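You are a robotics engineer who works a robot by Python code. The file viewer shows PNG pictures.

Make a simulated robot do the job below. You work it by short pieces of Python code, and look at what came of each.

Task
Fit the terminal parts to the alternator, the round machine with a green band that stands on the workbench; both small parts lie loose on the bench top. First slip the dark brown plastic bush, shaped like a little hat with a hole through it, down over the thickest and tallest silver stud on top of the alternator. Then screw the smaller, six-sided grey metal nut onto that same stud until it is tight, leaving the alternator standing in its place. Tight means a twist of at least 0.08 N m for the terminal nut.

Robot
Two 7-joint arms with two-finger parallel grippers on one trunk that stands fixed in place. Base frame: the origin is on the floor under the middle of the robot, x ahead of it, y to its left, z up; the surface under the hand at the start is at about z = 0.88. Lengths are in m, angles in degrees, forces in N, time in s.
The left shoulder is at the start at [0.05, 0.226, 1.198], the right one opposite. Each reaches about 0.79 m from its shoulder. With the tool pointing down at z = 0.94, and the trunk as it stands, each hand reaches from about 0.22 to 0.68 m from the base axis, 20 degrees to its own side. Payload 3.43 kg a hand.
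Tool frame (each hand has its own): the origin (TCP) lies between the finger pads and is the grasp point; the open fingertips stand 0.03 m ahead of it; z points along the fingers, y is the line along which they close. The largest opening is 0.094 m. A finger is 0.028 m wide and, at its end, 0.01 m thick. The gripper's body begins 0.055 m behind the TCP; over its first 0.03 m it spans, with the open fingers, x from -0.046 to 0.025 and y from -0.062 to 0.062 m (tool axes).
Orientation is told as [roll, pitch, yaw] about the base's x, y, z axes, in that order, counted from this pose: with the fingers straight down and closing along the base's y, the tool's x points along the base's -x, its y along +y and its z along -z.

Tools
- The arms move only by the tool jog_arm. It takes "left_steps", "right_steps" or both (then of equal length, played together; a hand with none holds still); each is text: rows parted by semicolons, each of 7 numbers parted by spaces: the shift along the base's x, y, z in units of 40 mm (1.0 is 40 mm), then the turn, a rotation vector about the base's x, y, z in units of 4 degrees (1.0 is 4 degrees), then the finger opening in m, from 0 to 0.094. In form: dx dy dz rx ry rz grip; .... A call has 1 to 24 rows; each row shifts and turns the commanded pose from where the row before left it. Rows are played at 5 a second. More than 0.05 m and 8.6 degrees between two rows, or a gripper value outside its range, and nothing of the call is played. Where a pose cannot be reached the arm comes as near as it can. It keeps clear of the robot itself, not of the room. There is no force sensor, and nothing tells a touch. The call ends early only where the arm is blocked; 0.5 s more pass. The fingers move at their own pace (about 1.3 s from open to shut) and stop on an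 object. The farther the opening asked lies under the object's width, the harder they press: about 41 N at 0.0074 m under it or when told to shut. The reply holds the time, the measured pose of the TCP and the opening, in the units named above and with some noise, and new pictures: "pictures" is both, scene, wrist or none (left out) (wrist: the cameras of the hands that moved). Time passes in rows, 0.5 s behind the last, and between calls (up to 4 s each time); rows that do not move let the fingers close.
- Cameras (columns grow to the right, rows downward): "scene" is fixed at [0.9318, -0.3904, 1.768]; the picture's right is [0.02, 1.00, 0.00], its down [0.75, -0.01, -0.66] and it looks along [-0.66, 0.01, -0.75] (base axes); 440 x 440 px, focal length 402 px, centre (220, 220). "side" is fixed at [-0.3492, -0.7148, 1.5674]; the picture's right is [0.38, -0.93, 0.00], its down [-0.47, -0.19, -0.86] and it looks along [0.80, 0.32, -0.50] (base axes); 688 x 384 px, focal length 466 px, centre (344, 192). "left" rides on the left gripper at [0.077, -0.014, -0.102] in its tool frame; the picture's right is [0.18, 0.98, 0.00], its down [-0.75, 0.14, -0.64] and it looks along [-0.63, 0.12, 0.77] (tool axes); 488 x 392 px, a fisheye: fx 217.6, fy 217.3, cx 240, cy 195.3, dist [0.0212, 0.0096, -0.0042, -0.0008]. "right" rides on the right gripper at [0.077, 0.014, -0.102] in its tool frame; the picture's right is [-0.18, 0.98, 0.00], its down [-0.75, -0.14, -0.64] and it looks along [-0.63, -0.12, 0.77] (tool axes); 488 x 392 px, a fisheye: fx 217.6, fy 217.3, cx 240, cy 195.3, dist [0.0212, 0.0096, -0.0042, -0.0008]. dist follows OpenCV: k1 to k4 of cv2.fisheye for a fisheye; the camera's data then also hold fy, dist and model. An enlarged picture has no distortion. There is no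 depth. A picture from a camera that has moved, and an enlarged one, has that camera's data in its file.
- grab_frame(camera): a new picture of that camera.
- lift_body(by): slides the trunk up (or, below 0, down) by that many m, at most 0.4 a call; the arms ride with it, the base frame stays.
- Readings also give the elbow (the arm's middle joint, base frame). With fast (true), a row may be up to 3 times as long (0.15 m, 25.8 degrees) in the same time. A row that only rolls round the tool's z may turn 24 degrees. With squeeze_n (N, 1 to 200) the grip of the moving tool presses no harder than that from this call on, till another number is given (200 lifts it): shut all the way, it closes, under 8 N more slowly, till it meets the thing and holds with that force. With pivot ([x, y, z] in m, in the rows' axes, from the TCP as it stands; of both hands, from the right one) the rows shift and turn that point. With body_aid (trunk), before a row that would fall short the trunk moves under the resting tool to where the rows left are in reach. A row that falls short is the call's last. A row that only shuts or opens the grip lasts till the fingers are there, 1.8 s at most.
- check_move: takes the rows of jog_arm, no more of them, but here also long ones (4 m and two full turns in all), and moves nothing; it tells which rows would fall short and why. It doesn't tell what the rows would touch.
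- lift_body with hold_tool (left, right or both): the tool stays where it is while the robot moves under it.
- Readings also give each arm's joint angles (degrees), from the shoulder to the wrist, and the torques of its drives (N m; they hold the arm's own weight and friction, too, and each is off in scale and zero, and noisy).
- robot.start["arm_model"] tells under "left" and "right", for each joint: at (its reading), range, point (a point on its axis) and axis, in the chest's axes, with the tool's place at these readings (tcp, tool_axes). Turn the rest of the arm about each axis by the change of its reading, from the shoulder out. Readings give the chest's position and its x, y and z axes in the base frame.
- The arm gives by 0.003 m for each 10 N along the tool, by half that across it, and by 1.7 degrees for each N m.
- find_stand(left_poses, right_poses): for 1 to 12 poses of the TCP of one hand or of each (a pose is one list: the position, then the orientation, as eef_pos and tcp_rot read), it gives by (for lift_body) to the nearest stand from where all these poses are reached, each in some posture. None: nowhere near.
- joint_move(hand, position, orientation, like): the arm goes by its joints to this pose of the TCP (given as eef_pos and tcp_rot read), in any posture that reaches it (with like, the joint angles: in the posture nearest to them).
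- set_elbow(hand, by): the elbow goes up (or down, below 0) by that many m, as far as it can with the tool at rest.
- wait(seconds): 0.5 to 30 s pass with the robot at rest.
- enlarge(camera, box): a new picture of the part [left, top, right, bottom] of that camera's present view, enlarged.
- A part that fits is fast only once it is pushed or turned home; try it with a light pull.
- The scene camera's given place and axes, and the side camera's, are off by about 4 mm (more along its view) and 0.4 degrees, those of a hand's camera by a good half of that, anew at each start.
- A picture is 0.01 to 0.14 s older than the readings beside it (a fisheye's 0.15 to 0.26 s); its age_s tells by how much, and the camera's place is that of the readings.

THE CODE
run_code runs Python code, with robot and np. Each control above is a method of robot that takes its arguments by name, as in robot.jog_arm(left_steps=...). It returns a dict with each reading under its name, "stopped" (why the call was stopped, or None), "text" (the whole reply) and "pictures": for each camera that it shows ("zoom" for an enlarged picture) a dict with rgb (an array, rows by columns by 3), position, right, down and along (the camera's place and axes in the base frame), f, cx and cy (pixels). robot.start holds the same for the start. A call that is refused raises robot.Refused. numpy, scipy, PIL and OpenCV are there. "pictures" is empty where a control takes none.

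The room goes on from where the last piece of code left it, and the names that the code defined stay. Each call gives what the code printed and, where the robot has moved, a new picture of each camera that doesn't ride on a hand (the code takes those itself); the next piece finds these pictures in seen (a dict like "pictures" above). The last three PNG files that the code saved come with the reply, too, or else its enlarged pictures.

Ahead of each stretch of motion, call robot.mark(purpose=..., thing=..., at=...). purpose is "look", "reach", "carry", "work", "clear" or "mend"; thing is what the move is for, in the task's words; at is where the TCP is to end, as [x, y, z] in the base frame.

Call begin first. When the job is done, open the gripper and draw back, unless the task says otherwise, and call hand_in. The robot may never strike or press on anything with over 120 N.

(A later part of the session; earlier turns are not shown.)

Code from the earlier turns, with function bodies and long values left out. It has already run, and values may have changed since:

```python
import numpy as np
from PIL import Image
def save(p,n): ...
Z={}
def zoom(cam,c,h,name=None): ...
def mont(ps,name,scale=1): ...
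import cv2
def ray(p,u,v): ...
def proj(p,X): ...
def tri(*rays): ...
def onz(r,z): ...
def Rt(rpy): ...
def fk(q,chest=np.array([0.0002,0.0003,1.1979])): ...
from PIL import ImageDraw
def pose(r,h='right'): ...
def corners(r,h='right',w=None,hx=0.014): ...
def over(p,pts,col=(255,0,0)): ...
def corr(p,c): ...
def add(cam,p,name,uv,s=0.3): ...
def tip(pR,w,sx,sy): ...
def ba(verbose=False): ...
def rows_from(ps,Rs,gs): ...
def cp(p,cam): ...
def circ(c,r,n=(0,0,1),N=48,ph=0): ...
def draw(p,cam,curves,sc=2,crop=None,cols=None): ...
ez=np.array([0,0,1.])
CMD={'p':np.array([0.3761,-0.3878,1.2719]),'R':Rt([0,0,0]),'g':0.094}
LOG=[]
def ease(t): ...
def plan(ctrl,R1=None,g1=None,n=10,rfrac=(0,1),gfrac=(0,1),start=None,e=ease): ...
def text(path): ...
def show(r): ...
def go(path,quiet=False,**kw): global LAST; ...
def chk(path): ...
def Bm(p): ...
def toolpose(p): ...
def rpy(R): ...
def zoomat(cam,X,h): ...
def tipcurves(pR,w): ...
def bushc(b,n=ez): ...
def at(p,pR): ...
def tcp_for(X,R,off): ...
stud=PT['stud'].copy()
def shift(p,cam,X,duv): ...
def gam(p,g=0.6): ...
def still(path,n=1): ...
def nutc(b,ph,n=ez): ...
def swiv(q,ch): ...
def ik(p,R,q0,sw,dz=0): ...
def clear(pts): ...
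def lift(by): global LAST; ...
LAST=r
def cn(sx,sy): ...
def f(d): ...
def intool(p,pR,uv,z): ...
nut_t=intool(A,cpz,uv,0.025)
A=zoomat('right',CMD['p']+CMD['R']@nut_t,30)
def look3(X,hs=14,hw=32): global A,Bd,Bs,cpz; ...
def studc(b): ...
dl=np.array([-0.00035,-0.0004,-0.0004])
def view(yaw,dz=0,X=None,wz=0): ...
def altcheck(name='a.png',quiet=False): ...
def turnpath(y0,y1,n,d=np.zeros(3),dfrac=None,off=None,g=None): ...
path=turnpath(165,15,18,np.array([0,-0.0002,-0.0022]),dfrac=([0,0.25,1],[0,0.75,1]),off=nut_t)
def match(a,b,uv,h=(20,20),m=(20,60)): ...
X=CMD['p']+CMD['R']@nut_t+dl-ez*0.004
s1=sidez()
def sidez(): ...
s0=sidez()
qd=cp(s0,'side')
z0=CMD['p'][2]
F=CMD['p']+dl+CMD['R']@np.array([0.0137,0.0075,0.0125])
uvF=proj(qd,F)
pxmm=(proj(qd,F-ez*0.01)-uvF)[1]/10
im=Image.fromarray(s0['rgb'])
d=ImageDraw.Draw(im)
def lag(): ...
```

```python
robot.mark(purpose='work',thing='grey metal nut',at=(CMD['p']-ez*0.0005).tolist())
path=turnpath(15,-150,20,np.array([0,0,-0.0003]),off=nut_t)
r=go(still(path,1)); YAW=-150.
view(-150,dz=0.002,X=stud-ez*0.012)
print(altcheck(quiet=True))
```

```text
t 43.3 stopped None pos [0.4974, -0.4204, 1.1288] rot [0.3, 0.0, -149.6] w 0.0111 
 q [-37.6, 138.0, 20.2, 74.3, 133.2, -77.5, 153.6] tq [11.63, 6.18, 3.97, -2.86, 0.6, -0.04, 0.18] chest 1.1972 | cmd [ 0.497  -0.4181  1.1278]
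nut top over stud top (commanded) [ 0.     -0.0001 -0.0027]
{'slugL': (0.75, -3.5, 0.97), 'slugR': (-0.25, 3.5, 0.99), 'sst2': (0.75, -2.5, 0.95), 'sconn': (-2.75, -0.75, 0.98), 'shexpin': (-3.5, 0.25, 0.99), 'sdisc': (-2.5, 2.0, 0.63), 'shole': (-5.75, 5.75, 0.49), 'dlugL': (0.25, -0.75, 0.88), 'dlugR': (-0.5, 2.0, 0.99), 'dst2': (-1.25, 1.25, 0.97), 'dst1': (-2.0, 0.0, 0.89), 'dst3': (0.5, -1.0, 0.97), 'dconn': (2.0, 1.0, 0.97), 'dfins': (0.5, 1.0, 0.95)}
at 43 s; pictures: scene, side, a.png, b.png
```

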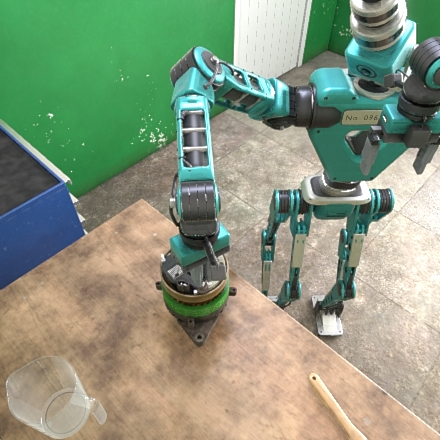

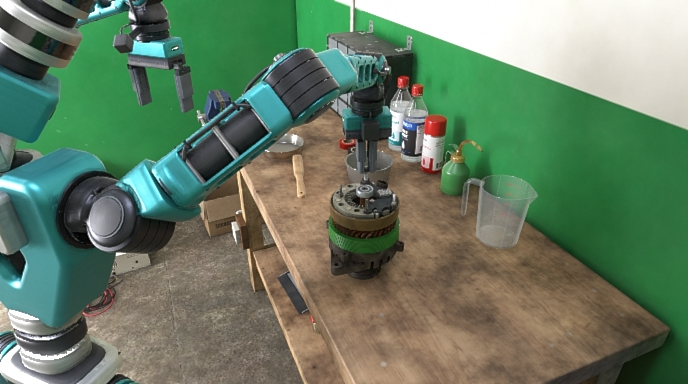

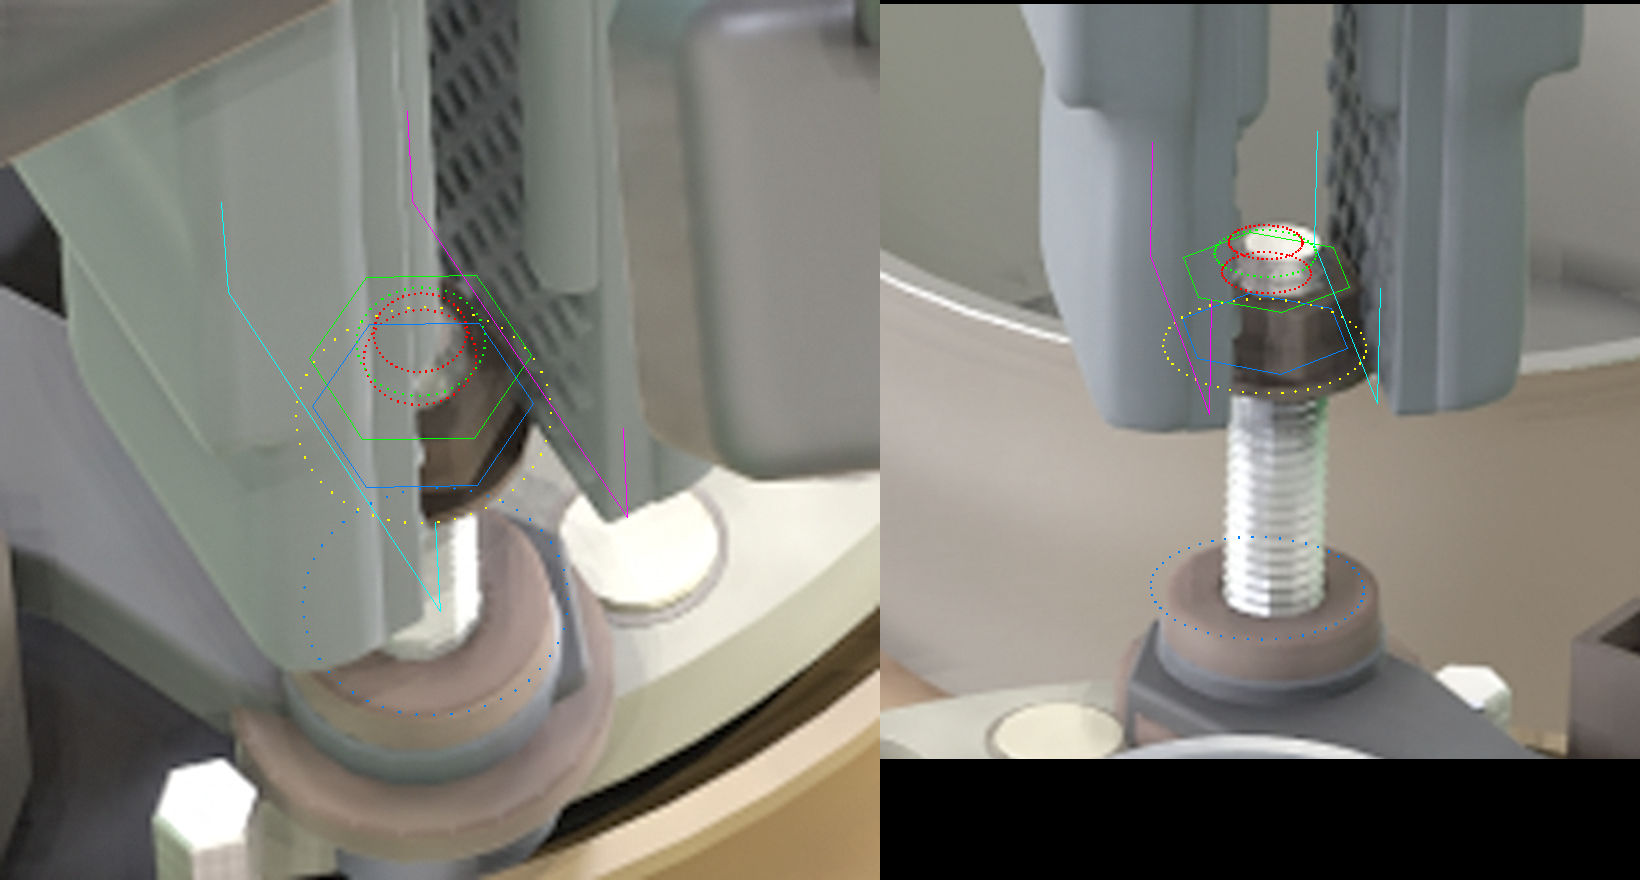

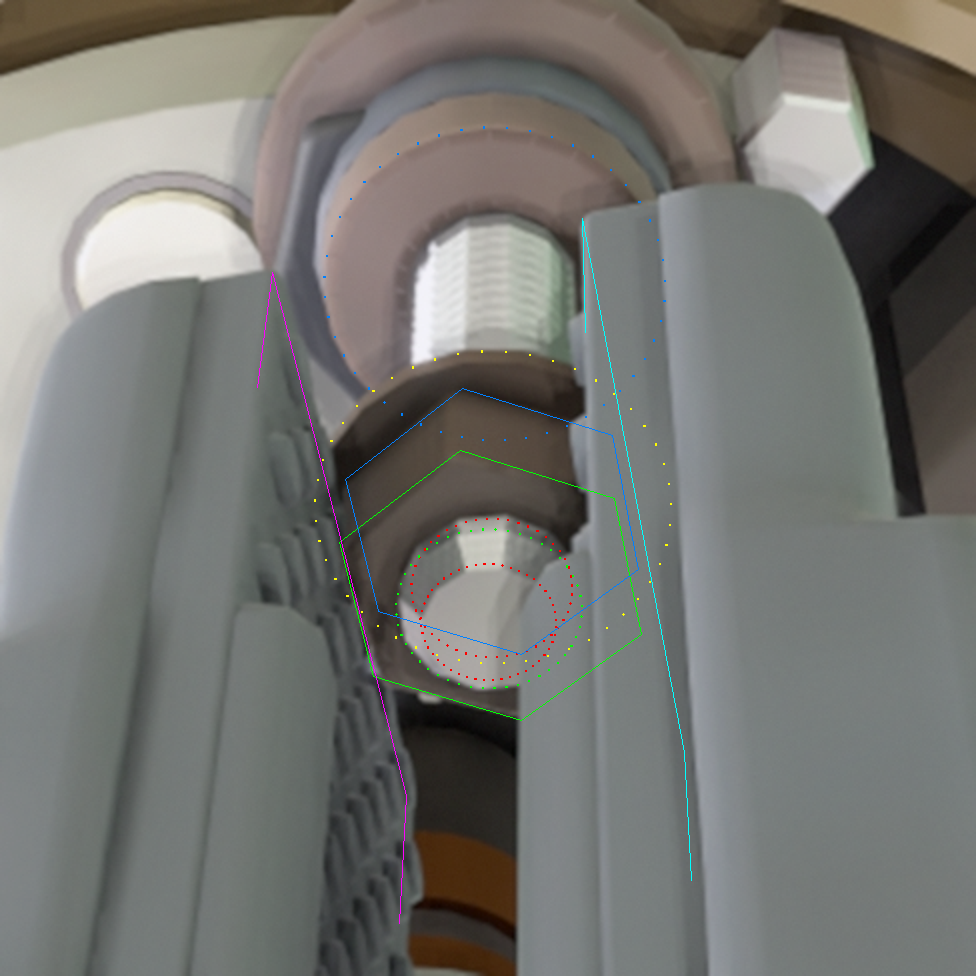

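```python
for i in range(2):
    r=robot.wait(seconds=0.5); show(r)
print([ (round(c['p'][2],4),r_['right_joint torques'][4:]) for c,r_ in LOG])
a=zoomat('side',stud-ez*0.018,16); b=zoomat('scene',stud-ez*0.018,16)
mont([gam(a,.7),gam(b,.7)],'a.png',scale=1.6)
save(robot.grab_frame(camera='right')['pictures']['right'],'b.png')
print(altcheck(quiet=True))
print('disc',tri(ray(cp(Z['s_alt'],'scene'),293,308),ray(cp(Z['d_alt'],'side'),311,127)))
```

```text
t 43.8 stopped None pos [0.4975, -0.4204, 1.1288] rot [0.3, 0.0, -149.6] w 0.0111 
 q [-37.6, 138.0, 20.2, 74.3, 133.2, -77.5, 153.6] tq [10.94, 6.28, 4.24, -3.23, 0.69, -0.13, 0.13] chest 1.1972 | cmd [ 0.497  -0.4181  1.1278]
t 44.3 stopped None pos [0.4975, -0.4204, 1.1288] rot [0.3, -0.1, -149.6] w 0.0111 
 q [-37.6, 138.0, 20.2, 74.3, 133.2, -77.5, 153.5] tq [11.15, 5.94, 4.28, -3.08, 0.69, -0.1, 0.12] chest 1.1972 | cmd [ 0.497  -0.4181  1.1278]
[(np.float64(0.9384), [-0.04, 0.02, 0.06]), (np.float64(0.9148), [0.05, 0.05, 0.01]), (np.float64(1.1635), [0.19, -0.02, 0.06]), (np.float64(1.1445), [0.1, -0.01, -0.05]), (np.float64(1.136), [0.03, 0.09, 0.04]), (np.float64(1.1106), [0.0, 0.11, 0.06]), (np.float64(1.1106), [0.08, 0.08, 0.05]), (np.float64(1.0117), [0.01, -0.02, 0.05]), (np.float64(0.9122), [0.08, -0.09, 0.03]), (np.float64(1.1554), [0.09, 0.0, 0.06]), (np.float64(1.1404), [0.03, 0.02, 0.01]), (np.float64(1.1368), [0.21, -0.03, 0.03]), (np.float64(1.1346), [0.15, -0.05, 0.04]), (np.float64(1.1321), [0.1, -0.09, 0.0]), (np.float64(1.1281), [0.16, -0.09, 0.01]), (np.float64(1.1278), [0.6, -0.04, 0.18])]
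{'slugL': (0.75, -3.5, 0.97), 'slugR': (-0.25, 3.5, 0.99), 'sst2': (0.75, -2.5, 0.95), 'sconn': (-2.75, -0.75, 0.98), 'shexpin': (-3.5, 0.25, 0.98), 'sdisc': (-2.5, 1.75, 0.62), 'shole': (-5.75, 6.0, 0.49), 'dlugL': (0.25, -0.75, 0.89), 'dlugR': (-0.5, 2.0, 0.99), 'dst2': (-1.25, 1.25, 0.97), 'dst1': (-2.0, 0.0, 0.89), 'dst3': (0.5, -1.0, 0.97), 'dconn': (2.0, 1.0, 0.97), 'dfins': (0.5, 1.0, 0.95)}
disc (array([ 0.485 , -0.4046,  1.0654]), [np.float64(7.855114085612077e-05), np.float64(7.855114085615271e-05)])
at 44 s; pictures: scene, side, a.png, b.png
```

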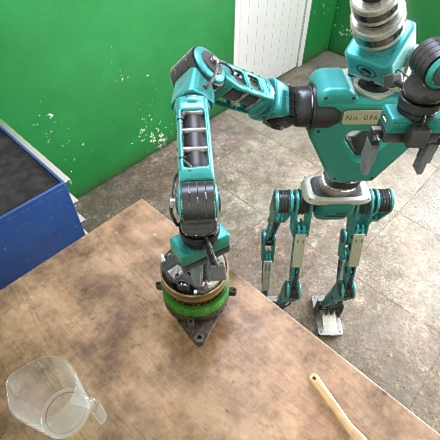

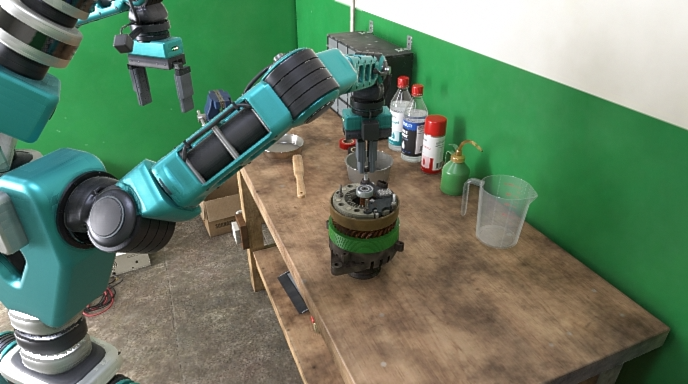

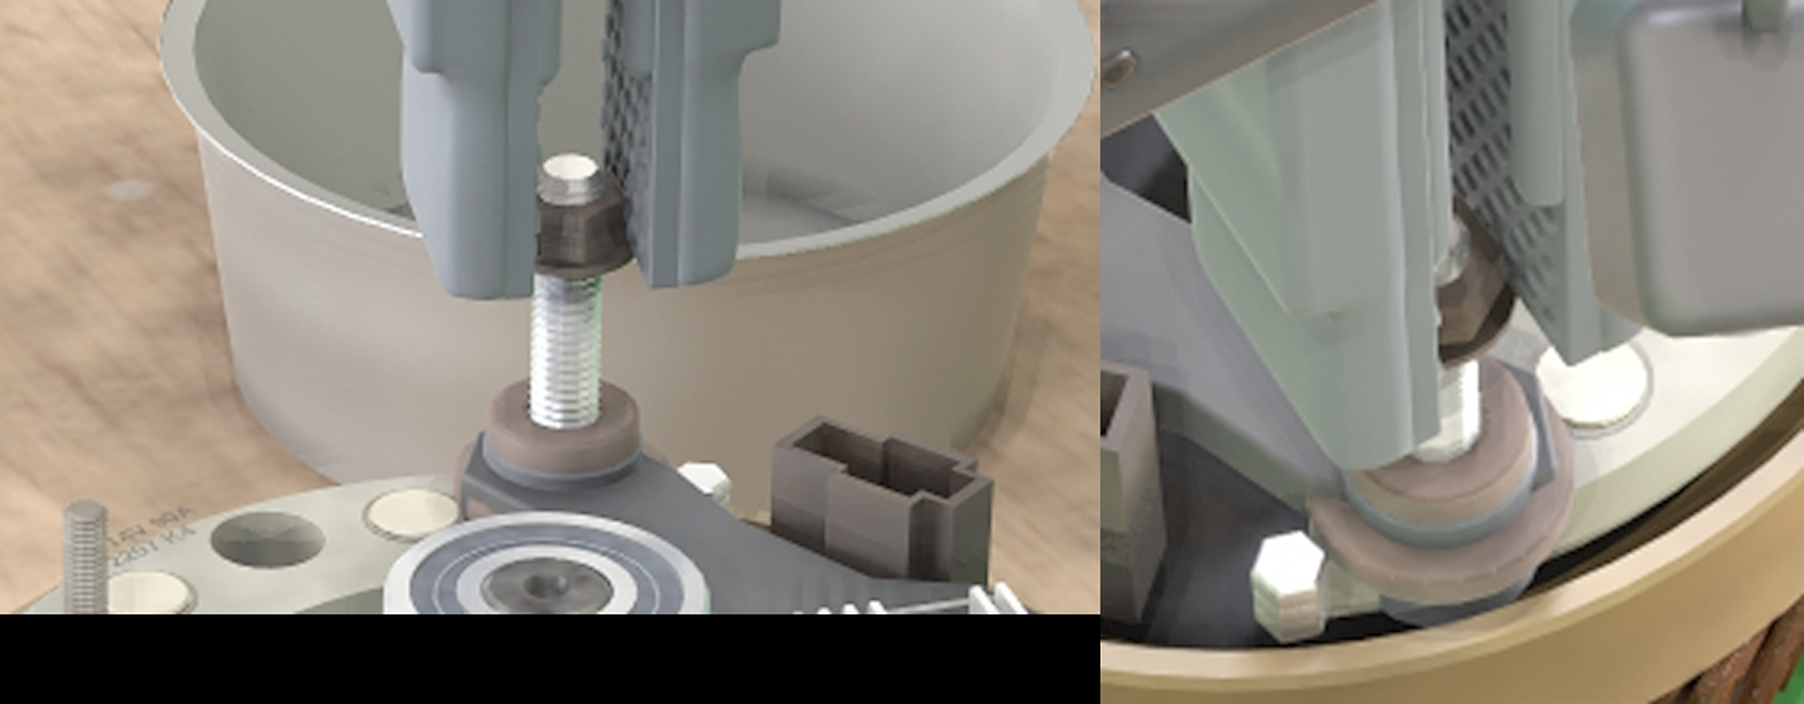

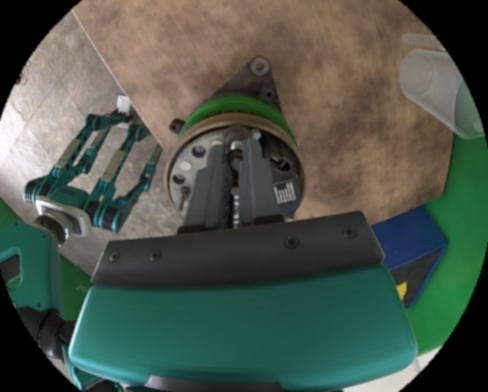

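```python
def tq(n=2):
    T=[LAST['right_joint torques']]
    for i in range(n): T.append(robot.wait(seconds=0.5)['right_joint torques'])
    T=np.array(T); print('torques',T.mean(0).round(2),T[:,6])
path=turnpath(-150,-162,3,np.array([0,0,0.0012]),off=nut_t)
r=go(still(path,1)); YAW=-162.
tq(2)
view(-162,dz=0.0,X=stud-ez*0.012)
print(altcheck(quiet=True))
```

```text
t 45.1 stopped None pos [0.4974, -0.4201, 1.1287] rot [0.3, 0.1, -161.5] w 0.0111 
 q [-37.0, 139.1, 18.3, 74.4, 135.0, -76.6, 164.6] tq [12.21, 6.43, 4.19, -3.49, 0.76, -0.06, 0.21] chest 1.1972 | cmd [ 0.4971 -0.4181  1.129 ]
torques [12.03  5.98  4.39 -3.49  0.72 -0.06  0.16] [0.21 0.12 0.16]
nut top over stud top (commanded) [ 0.     -0.0001 -0.0035]
{'slugL': (0.75, -2.5, 0.98), 'slugR': (0.0, 2.75, 0.99), 'sst2': (0.5, -2.0, 0.96), 'sconn': (-2.0, -0.5, 0.98), 'shexpin': (-2.75, 0.25, 0.99), 'sdisc': (-0.25, 11.75, 0.52), 'shole': (-0.75, 1.25, 0.7), 'dlugL': (0.25, -0.75, 0.92), 'dlugR': (-0.25, 1.75, 0.99), 'dst2': (-1.0, 1.0, 0.98), 'dst1': (-1.5, 0.0, 0.9), 'dst3': (0.25, -1.0, 0.97), 'dconn': (1.5, 0.75, 0.97), 'dfins': (0.25, 0.75, 0.96)}
at 46 s; pictures: scene, side, a.png, b.png
```

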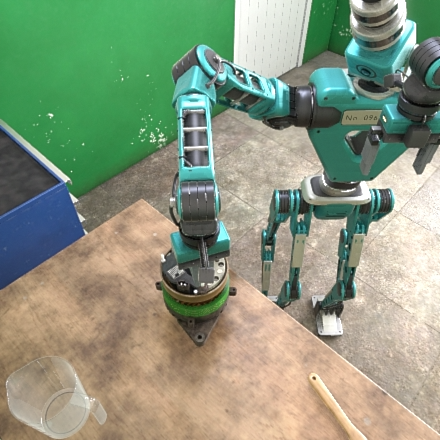

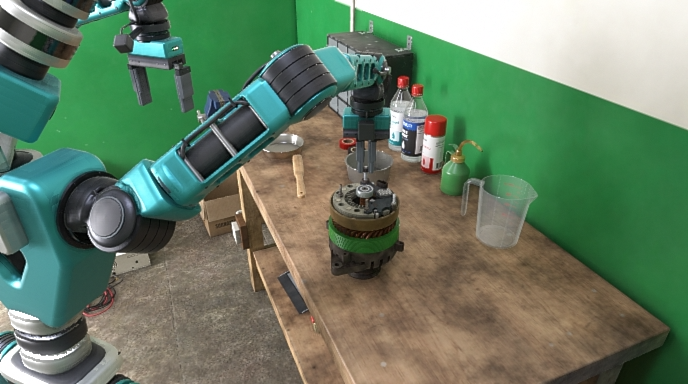

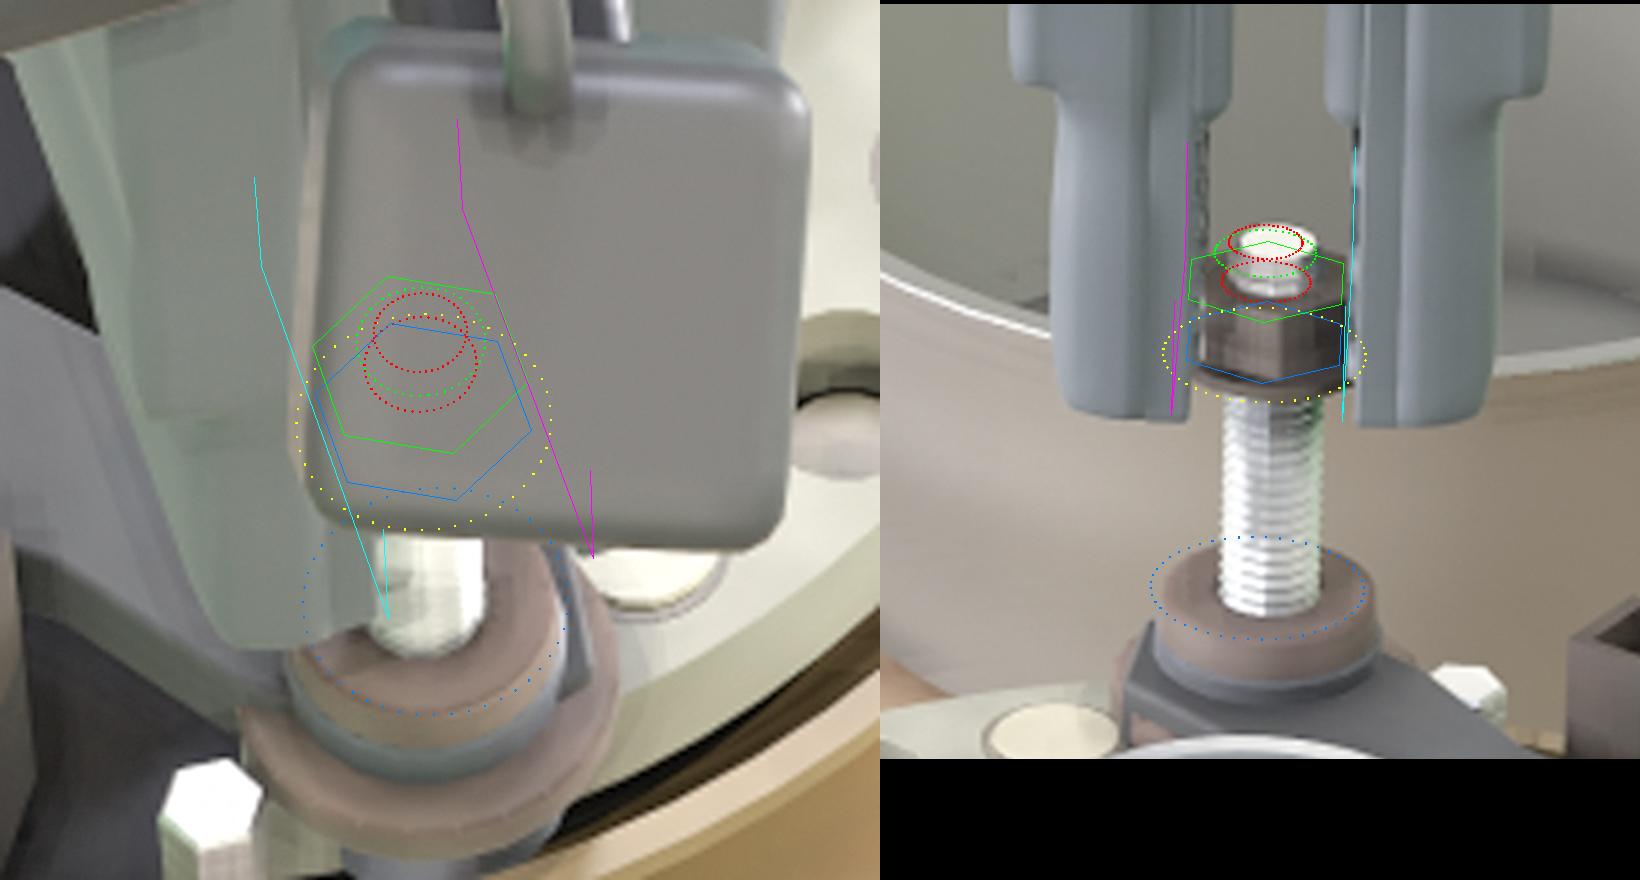

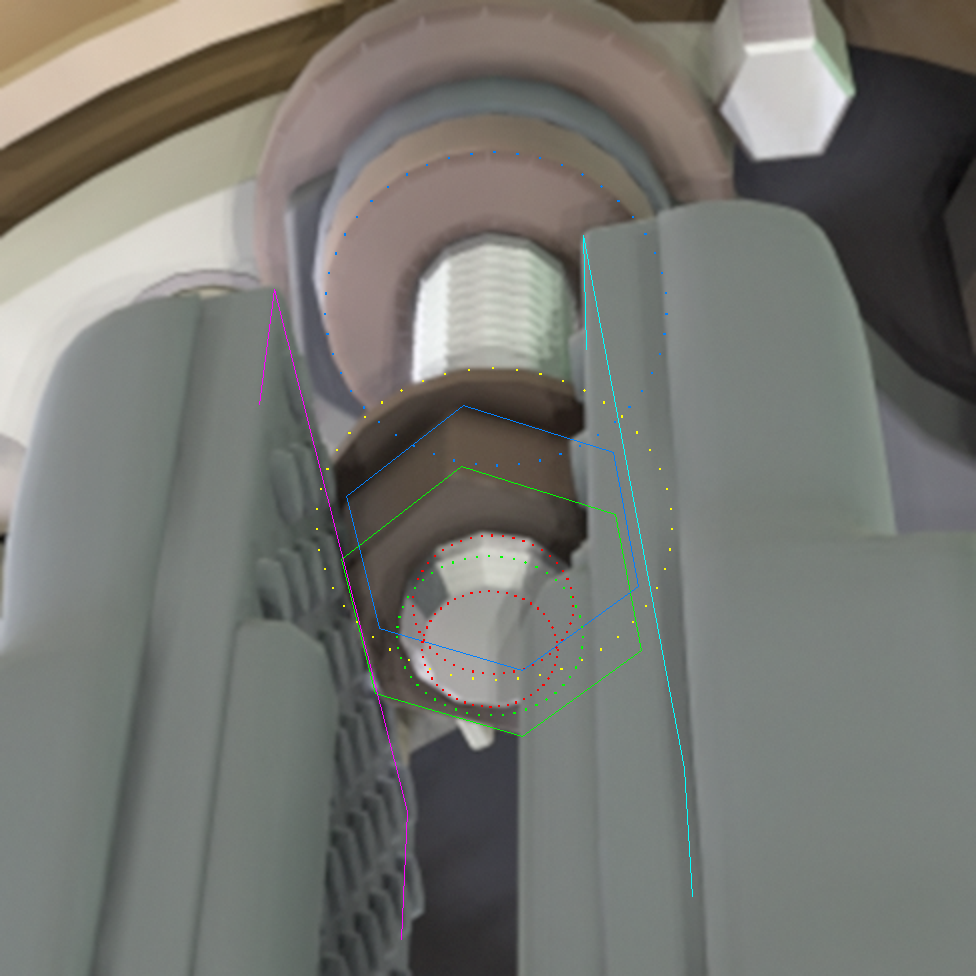

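```python
robot.mark(purpose='work',thing='grey metal nut',at=CMD['p'].tolist())
ctr=np.array([0.4969,-0.4185,CMD['p'][2]+0.0002])
p1=[dict(CMD,g=0.024)]
r=go(p1,quiet=True)
def roll(y0,y1,step=24,g=None,p=None):
    n=int(np.ceil(abs(y1-y0)/step-1e-9))
    return [{'p':CMD['p'].copy() if p is None else p,'R':Rt([0,0,y0+(y1-y0)*i/n]),'g':CMD['g'] if g is None else g} for i in range(1,n+1)]
path=roll(-162,10,22)+[{'p':ctr,'R':Rt([0,0,18]),'g':0.024}]
r=go(still(path,1)); YAW=18.
nut_t=np.array([0,0,0.025])
view(18,X=stud-ez*0.012)
print(altcheck(quiet=True))
```

```text
t 48.9 stopped None pos [0.4955, -0.4183, 1.1294] rot [0.0, -0.3, 18.4] w 0.0247 
 q [-46.6, 127.6, 43.3, 74.5, 116.5, -87.6, -7.3] tq [11.85, 5.1, 5.17, -2.6, 0.05, -0.02, 0.01] chest 1.1972 | cmd [ 0.4969 -0.4185  1.1292]
nut top over stud top (commanded) [ 0.0001 -0.0003 -0.0033]
{'slugL': (0.5, -2.5, 0.98), 'slugR': (-0.25, 2.5, 0.99), 'sst2': (0.5, -2.0, 0.96), 'sconn': (-2.25, -0.5, 0.98), 'shexpin': (-2.75, 0.25, 0.99), 'sdisc': (-2.25, 1.25, 0.73), 'shole': (-0.75, 1.5, 0.57), 'dlugL': (0.25, -0.75, 0.93), 'dlugR': (-0.25, 1.75, 0.99), 'dst2': (-0.75, 1.0, 0.99), 'dst1': (-1.5, 0.0, 0.91), 'dst3': (0.5, -0.75, 0.97), 'dconn': (1.5, 0.75, 0.96), 'dfins': (0.25, 0.75, 0.96)}
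at 49 s; pictures: scene, side, a.png, b.png
```

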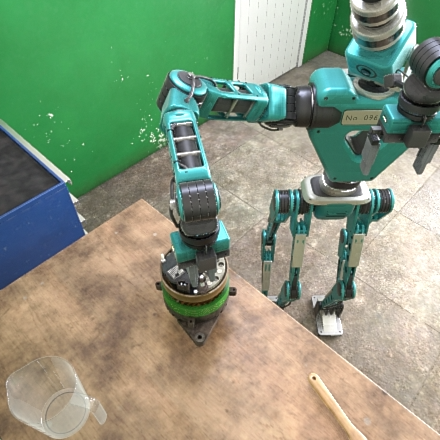

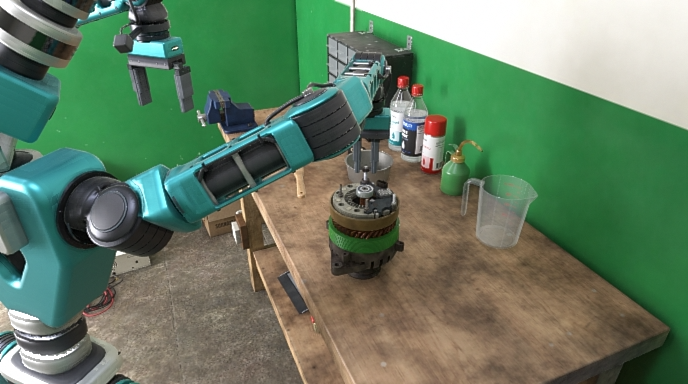

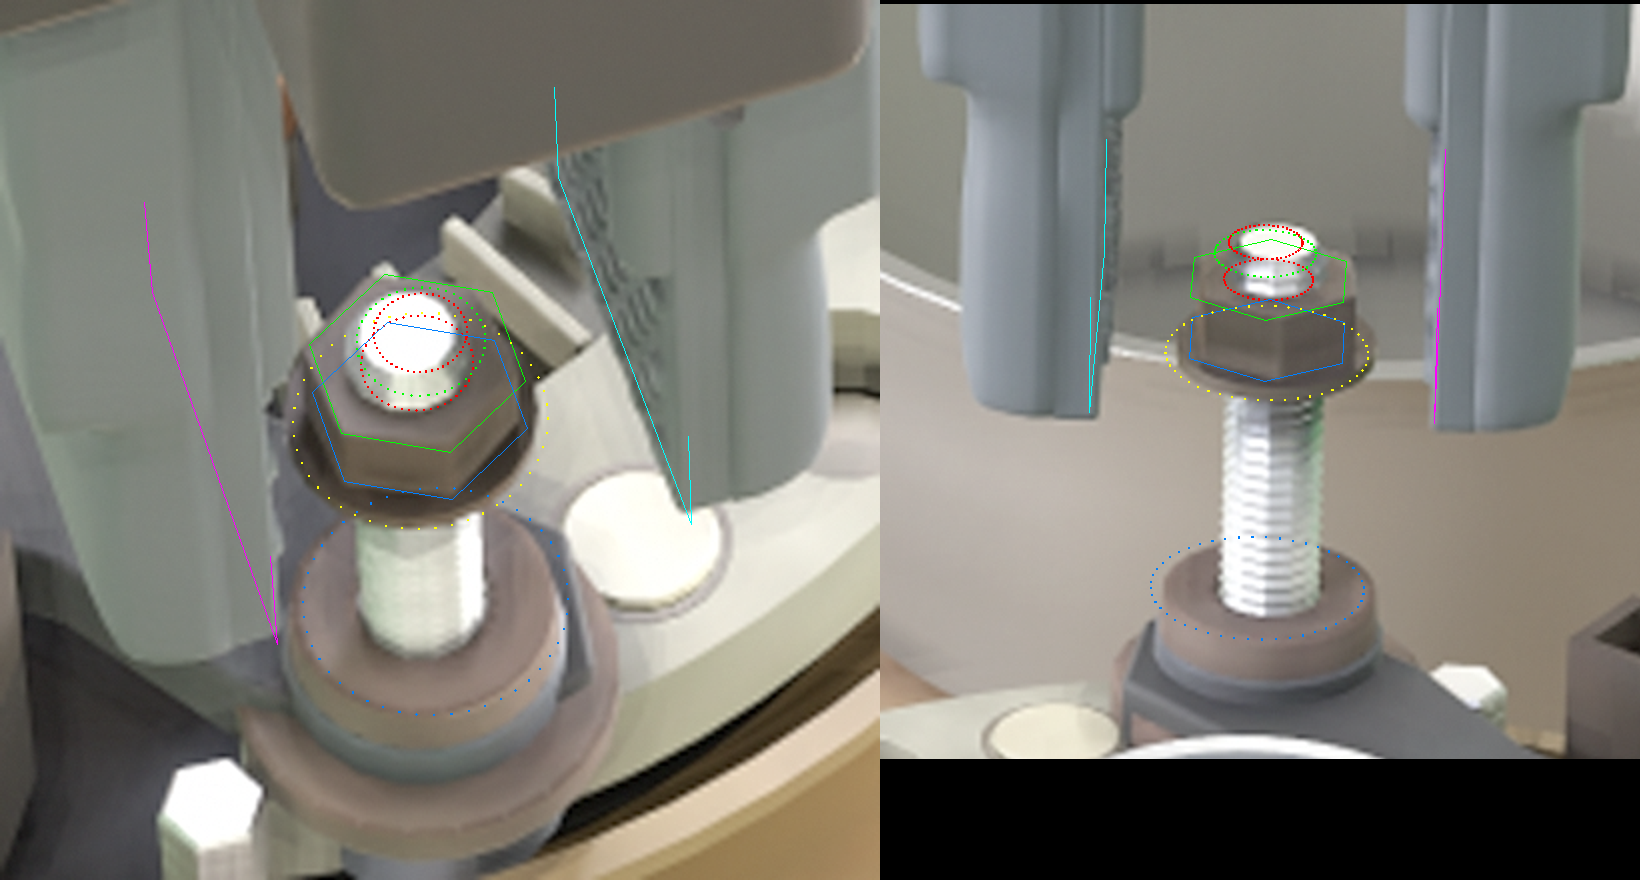

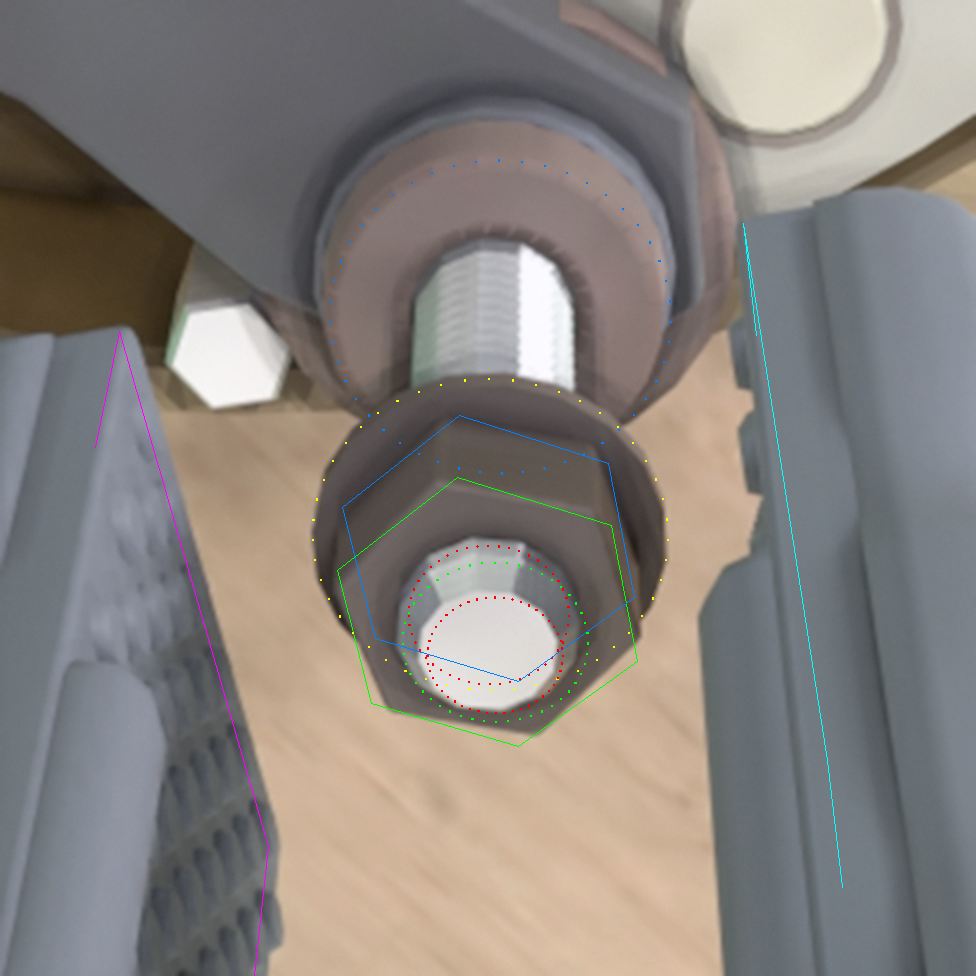

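```python
def sidenut():
    robot.grab_frame(camera='side'); return robot.enlarge(camera='side',box=[352,158,380,186])['pictures']['zoom']
N0=sidenut()
ctr=np.array([0.4969,-0.4188,CMD['p'][2]+0.0002])
path=[{'p':ctr,'R':Rt([0,0,25]),'g':0.020}]; path+=[dict(path[-1],g=0.0)]; path=still(path)
r=go(path,squeeze_n=30); YAW=25.
r=go(roll(25,-5,10)); YAW=-5.; tq(1)
r2=None
if LAST['right_joint torques'][6]<0.26:
    r=go(roll(-5,-35,10)); YAW=-35.; tq(1)
view(YAW,X=stud-ez*0.012)
print(altcheck(quiet=True))
```

```text
t 50.1 stopped None pos [0.4944, -0.4208, 1.1291] rot [0.1, -0.2, 25.2] w 0.0113 
 q [-47.0, 127.3, 43.9, 74.4, 116.1, -87.9, -14.2] tq [12.75, 4.98, 4.93, -2.59, -0.02, -0.01, -0.02] chest 1.1972 | cmd [ 0.4969 -0.4188  1.1294]
t 51.1 stopped None pos [0.4945, -0.4212, 1.1284] rot [-0.3, 0.1, -4.5] w 0.0113 
 q [-45.3, 128.9, 40.2, 74.1, 118.3, -86.7, 14.8] tq [13.31, 5.76, 5.57, -2.46, 0.59, -0.06, 0.18] chest 1.1972 | cmd [ 0.4969 -0.4188  1.1294]
torques [13.24  5.9   5.76 -2.5   0.6  -0.06  0.15] [0.18 0.12]
t 52.5 stopped None pos [0.4947, -0.4211, 1.1283] rot [0.1, 0.1, -34.9] w 0.0113 
 q [-43.7, 130.2, 36.5, 74.0, 120.9, -85.0, 44.0] tq [13.63, 6.74, 5.51, -3.08, 0.77, -0.02, 0.18] chest 1.1972 | cmd [ 0.4969 -0.4188  1.1294]
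torques [13.47  6.52  5.68 -3.03  0.74 -0.04  0.16] [0.18 0.14]
nut top over stud top (commanded) [ 0.0001 -0.0006 -0.0031]
{'slugL': (1.5, -6.75, 0.94), 'slugR': (-0.75, 7.0, 0.99), 'sst2': (1.25, -5.25, 0.94), 'sconn': (-5.75, -1.5, 0.97), 'shexpin': (-7.25, 1.0, 0.94), 'sdisc': (-4.5, 3.0, 0.65), 'shole': (-3.5, 3.75, 0.96), 'dlugL': (0.25, 0.25, 0.78), 'dlugR': (-1.25, 4.25, 0.96), 'dst2': (-2.5, 2.75, 0.96), 'dst1': (-4.25, 0.0, 0.85), 'dst3': (0.75, -2.0, 0.96), 'dconn': (4.0, 1.75, 0.95), 'dfins': (0.75, 2.0, 0.89)}
at 53 s; pictures: scene, side, a.png, b.png
```

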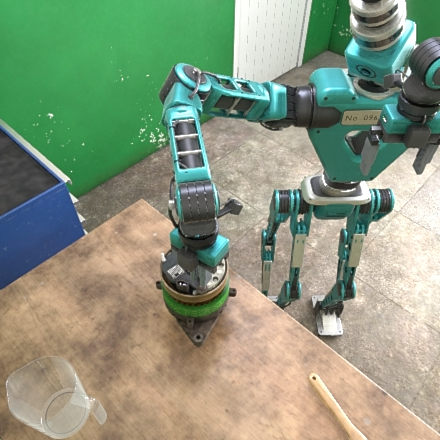

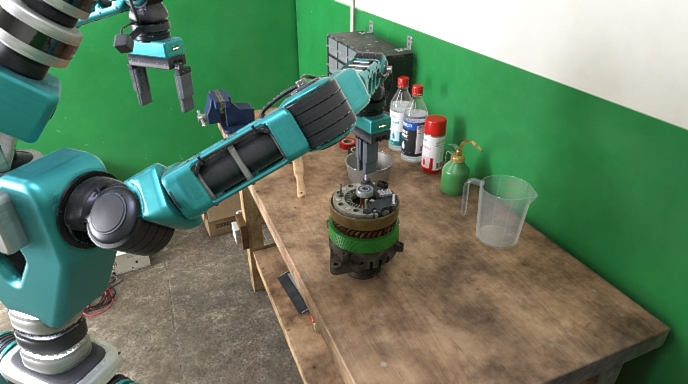

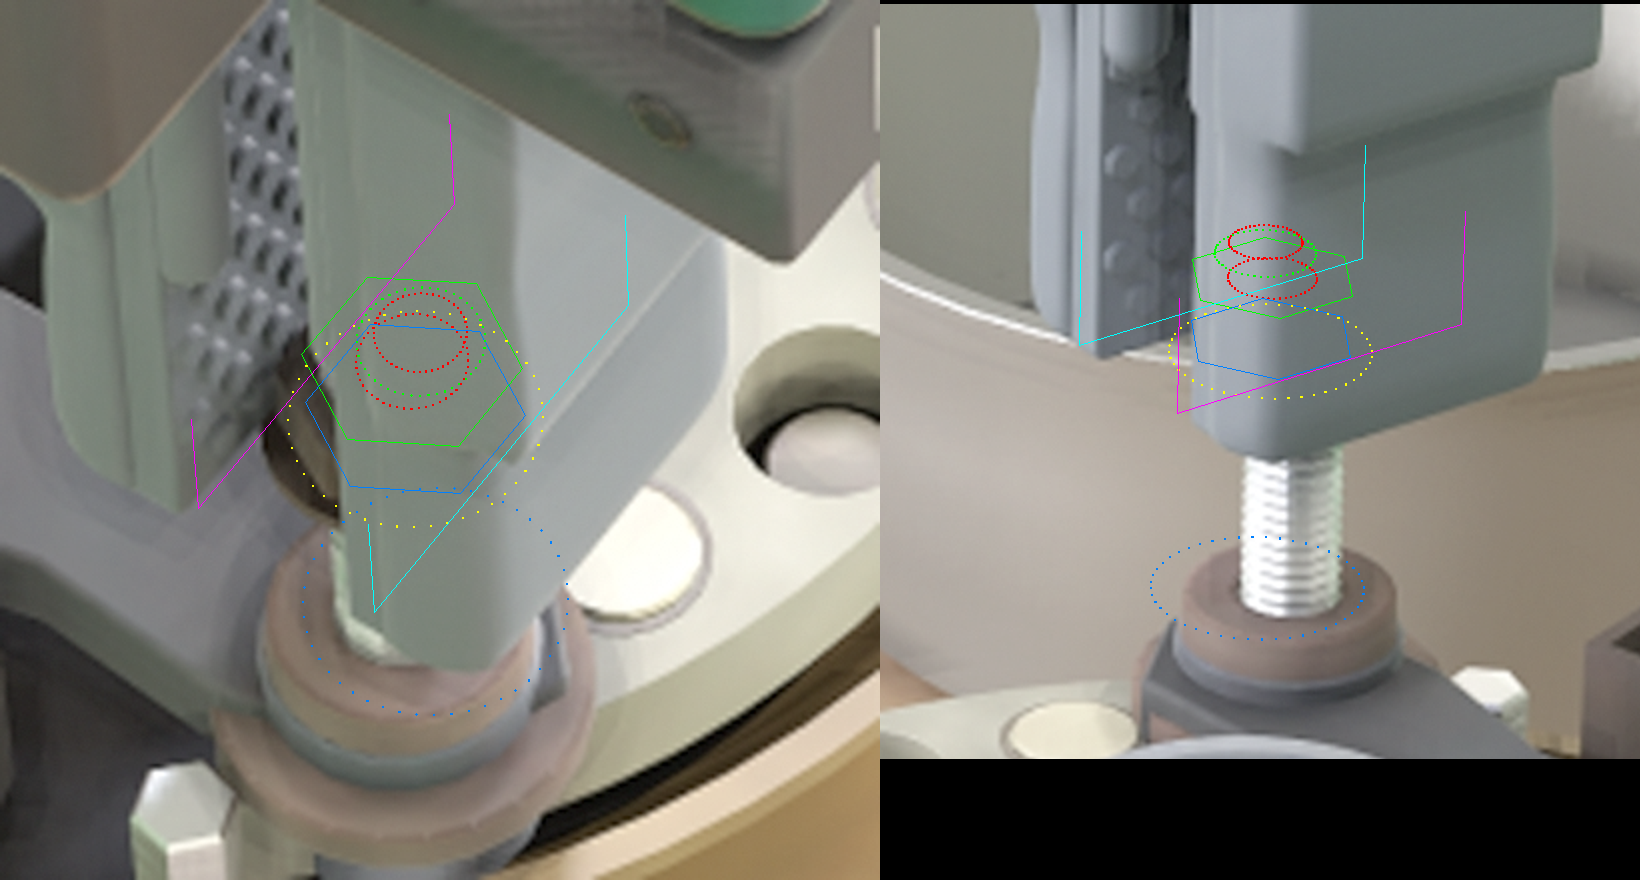

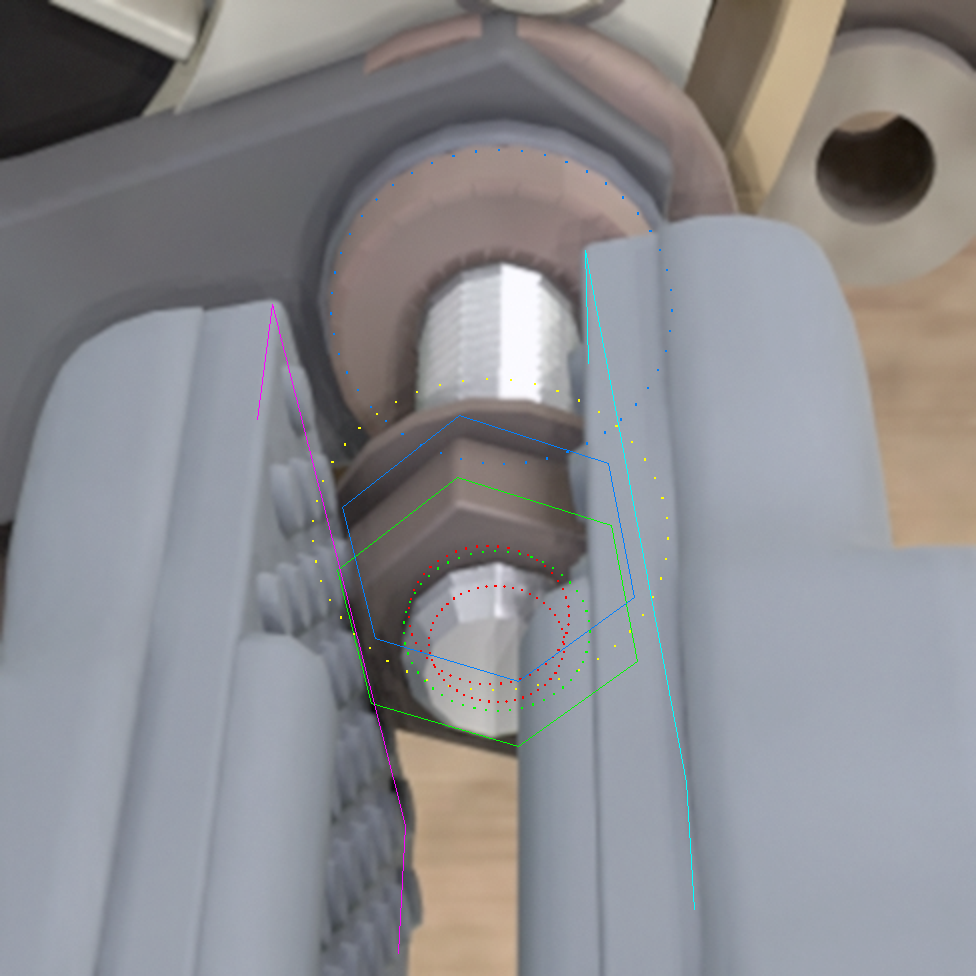

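```python
Aprev=A
r=go(roll(-35,-65,10)); YAW=-65.; tq(1)
view(YAW,X=stud-ez*0.012)
print(altcheck(quiet=True))
```

```text
t 53.9 stopped None pos [0.4949, -0.4207, 1.1282] rot [-0.1, -0.3, -64.9] w 0.0114 
 q [-42.5, 131.2, 34.1, 74.2, 122.3, -83.8, 73.7] tq [13.87, 7.09, 5.71, -3.08, 0.73, 0.18, 0.18] chest 1.1973 | cmd [ 0.4969 -0.4188  1.1294]
torques [13.75  6.96  5.86 -3.12  0.73  0.15  0.16] [0.18 0.14]
nut top over stud top (commanded) [ 0.0001 -0.0006 -0.0031]
{'slugL': (1.5, -7.0, 0.94), 'slugR': (-0.75, 7.0, 0.99), 'sst2': (1.5, -5.25, 0.94), 'sconn': (-6.0, -1.5, 0.97), 'shexpin': (-7.25, 0.5, 0.95), 'sdisc': (-0.5, 12.0, 0.48), 'shole': (-3.75, 4.0, 0.96), 'dlugL': (0.25, 0.25, 0.77), 'dlugR': (-1.0, 4.5, 0.96), 'dst2': (-2.5, 2.75, 0.96), 'dst1': (-4.25, 0.0, 0.83), 'dst3': (0.75, -2.25, 0.95), 'dconn': (4.0, 1.75, 0.95), 'dfins': (0.75, 2.0, 0.88)}
at 54 s; pictures: scene, side, a.png, b.png
```

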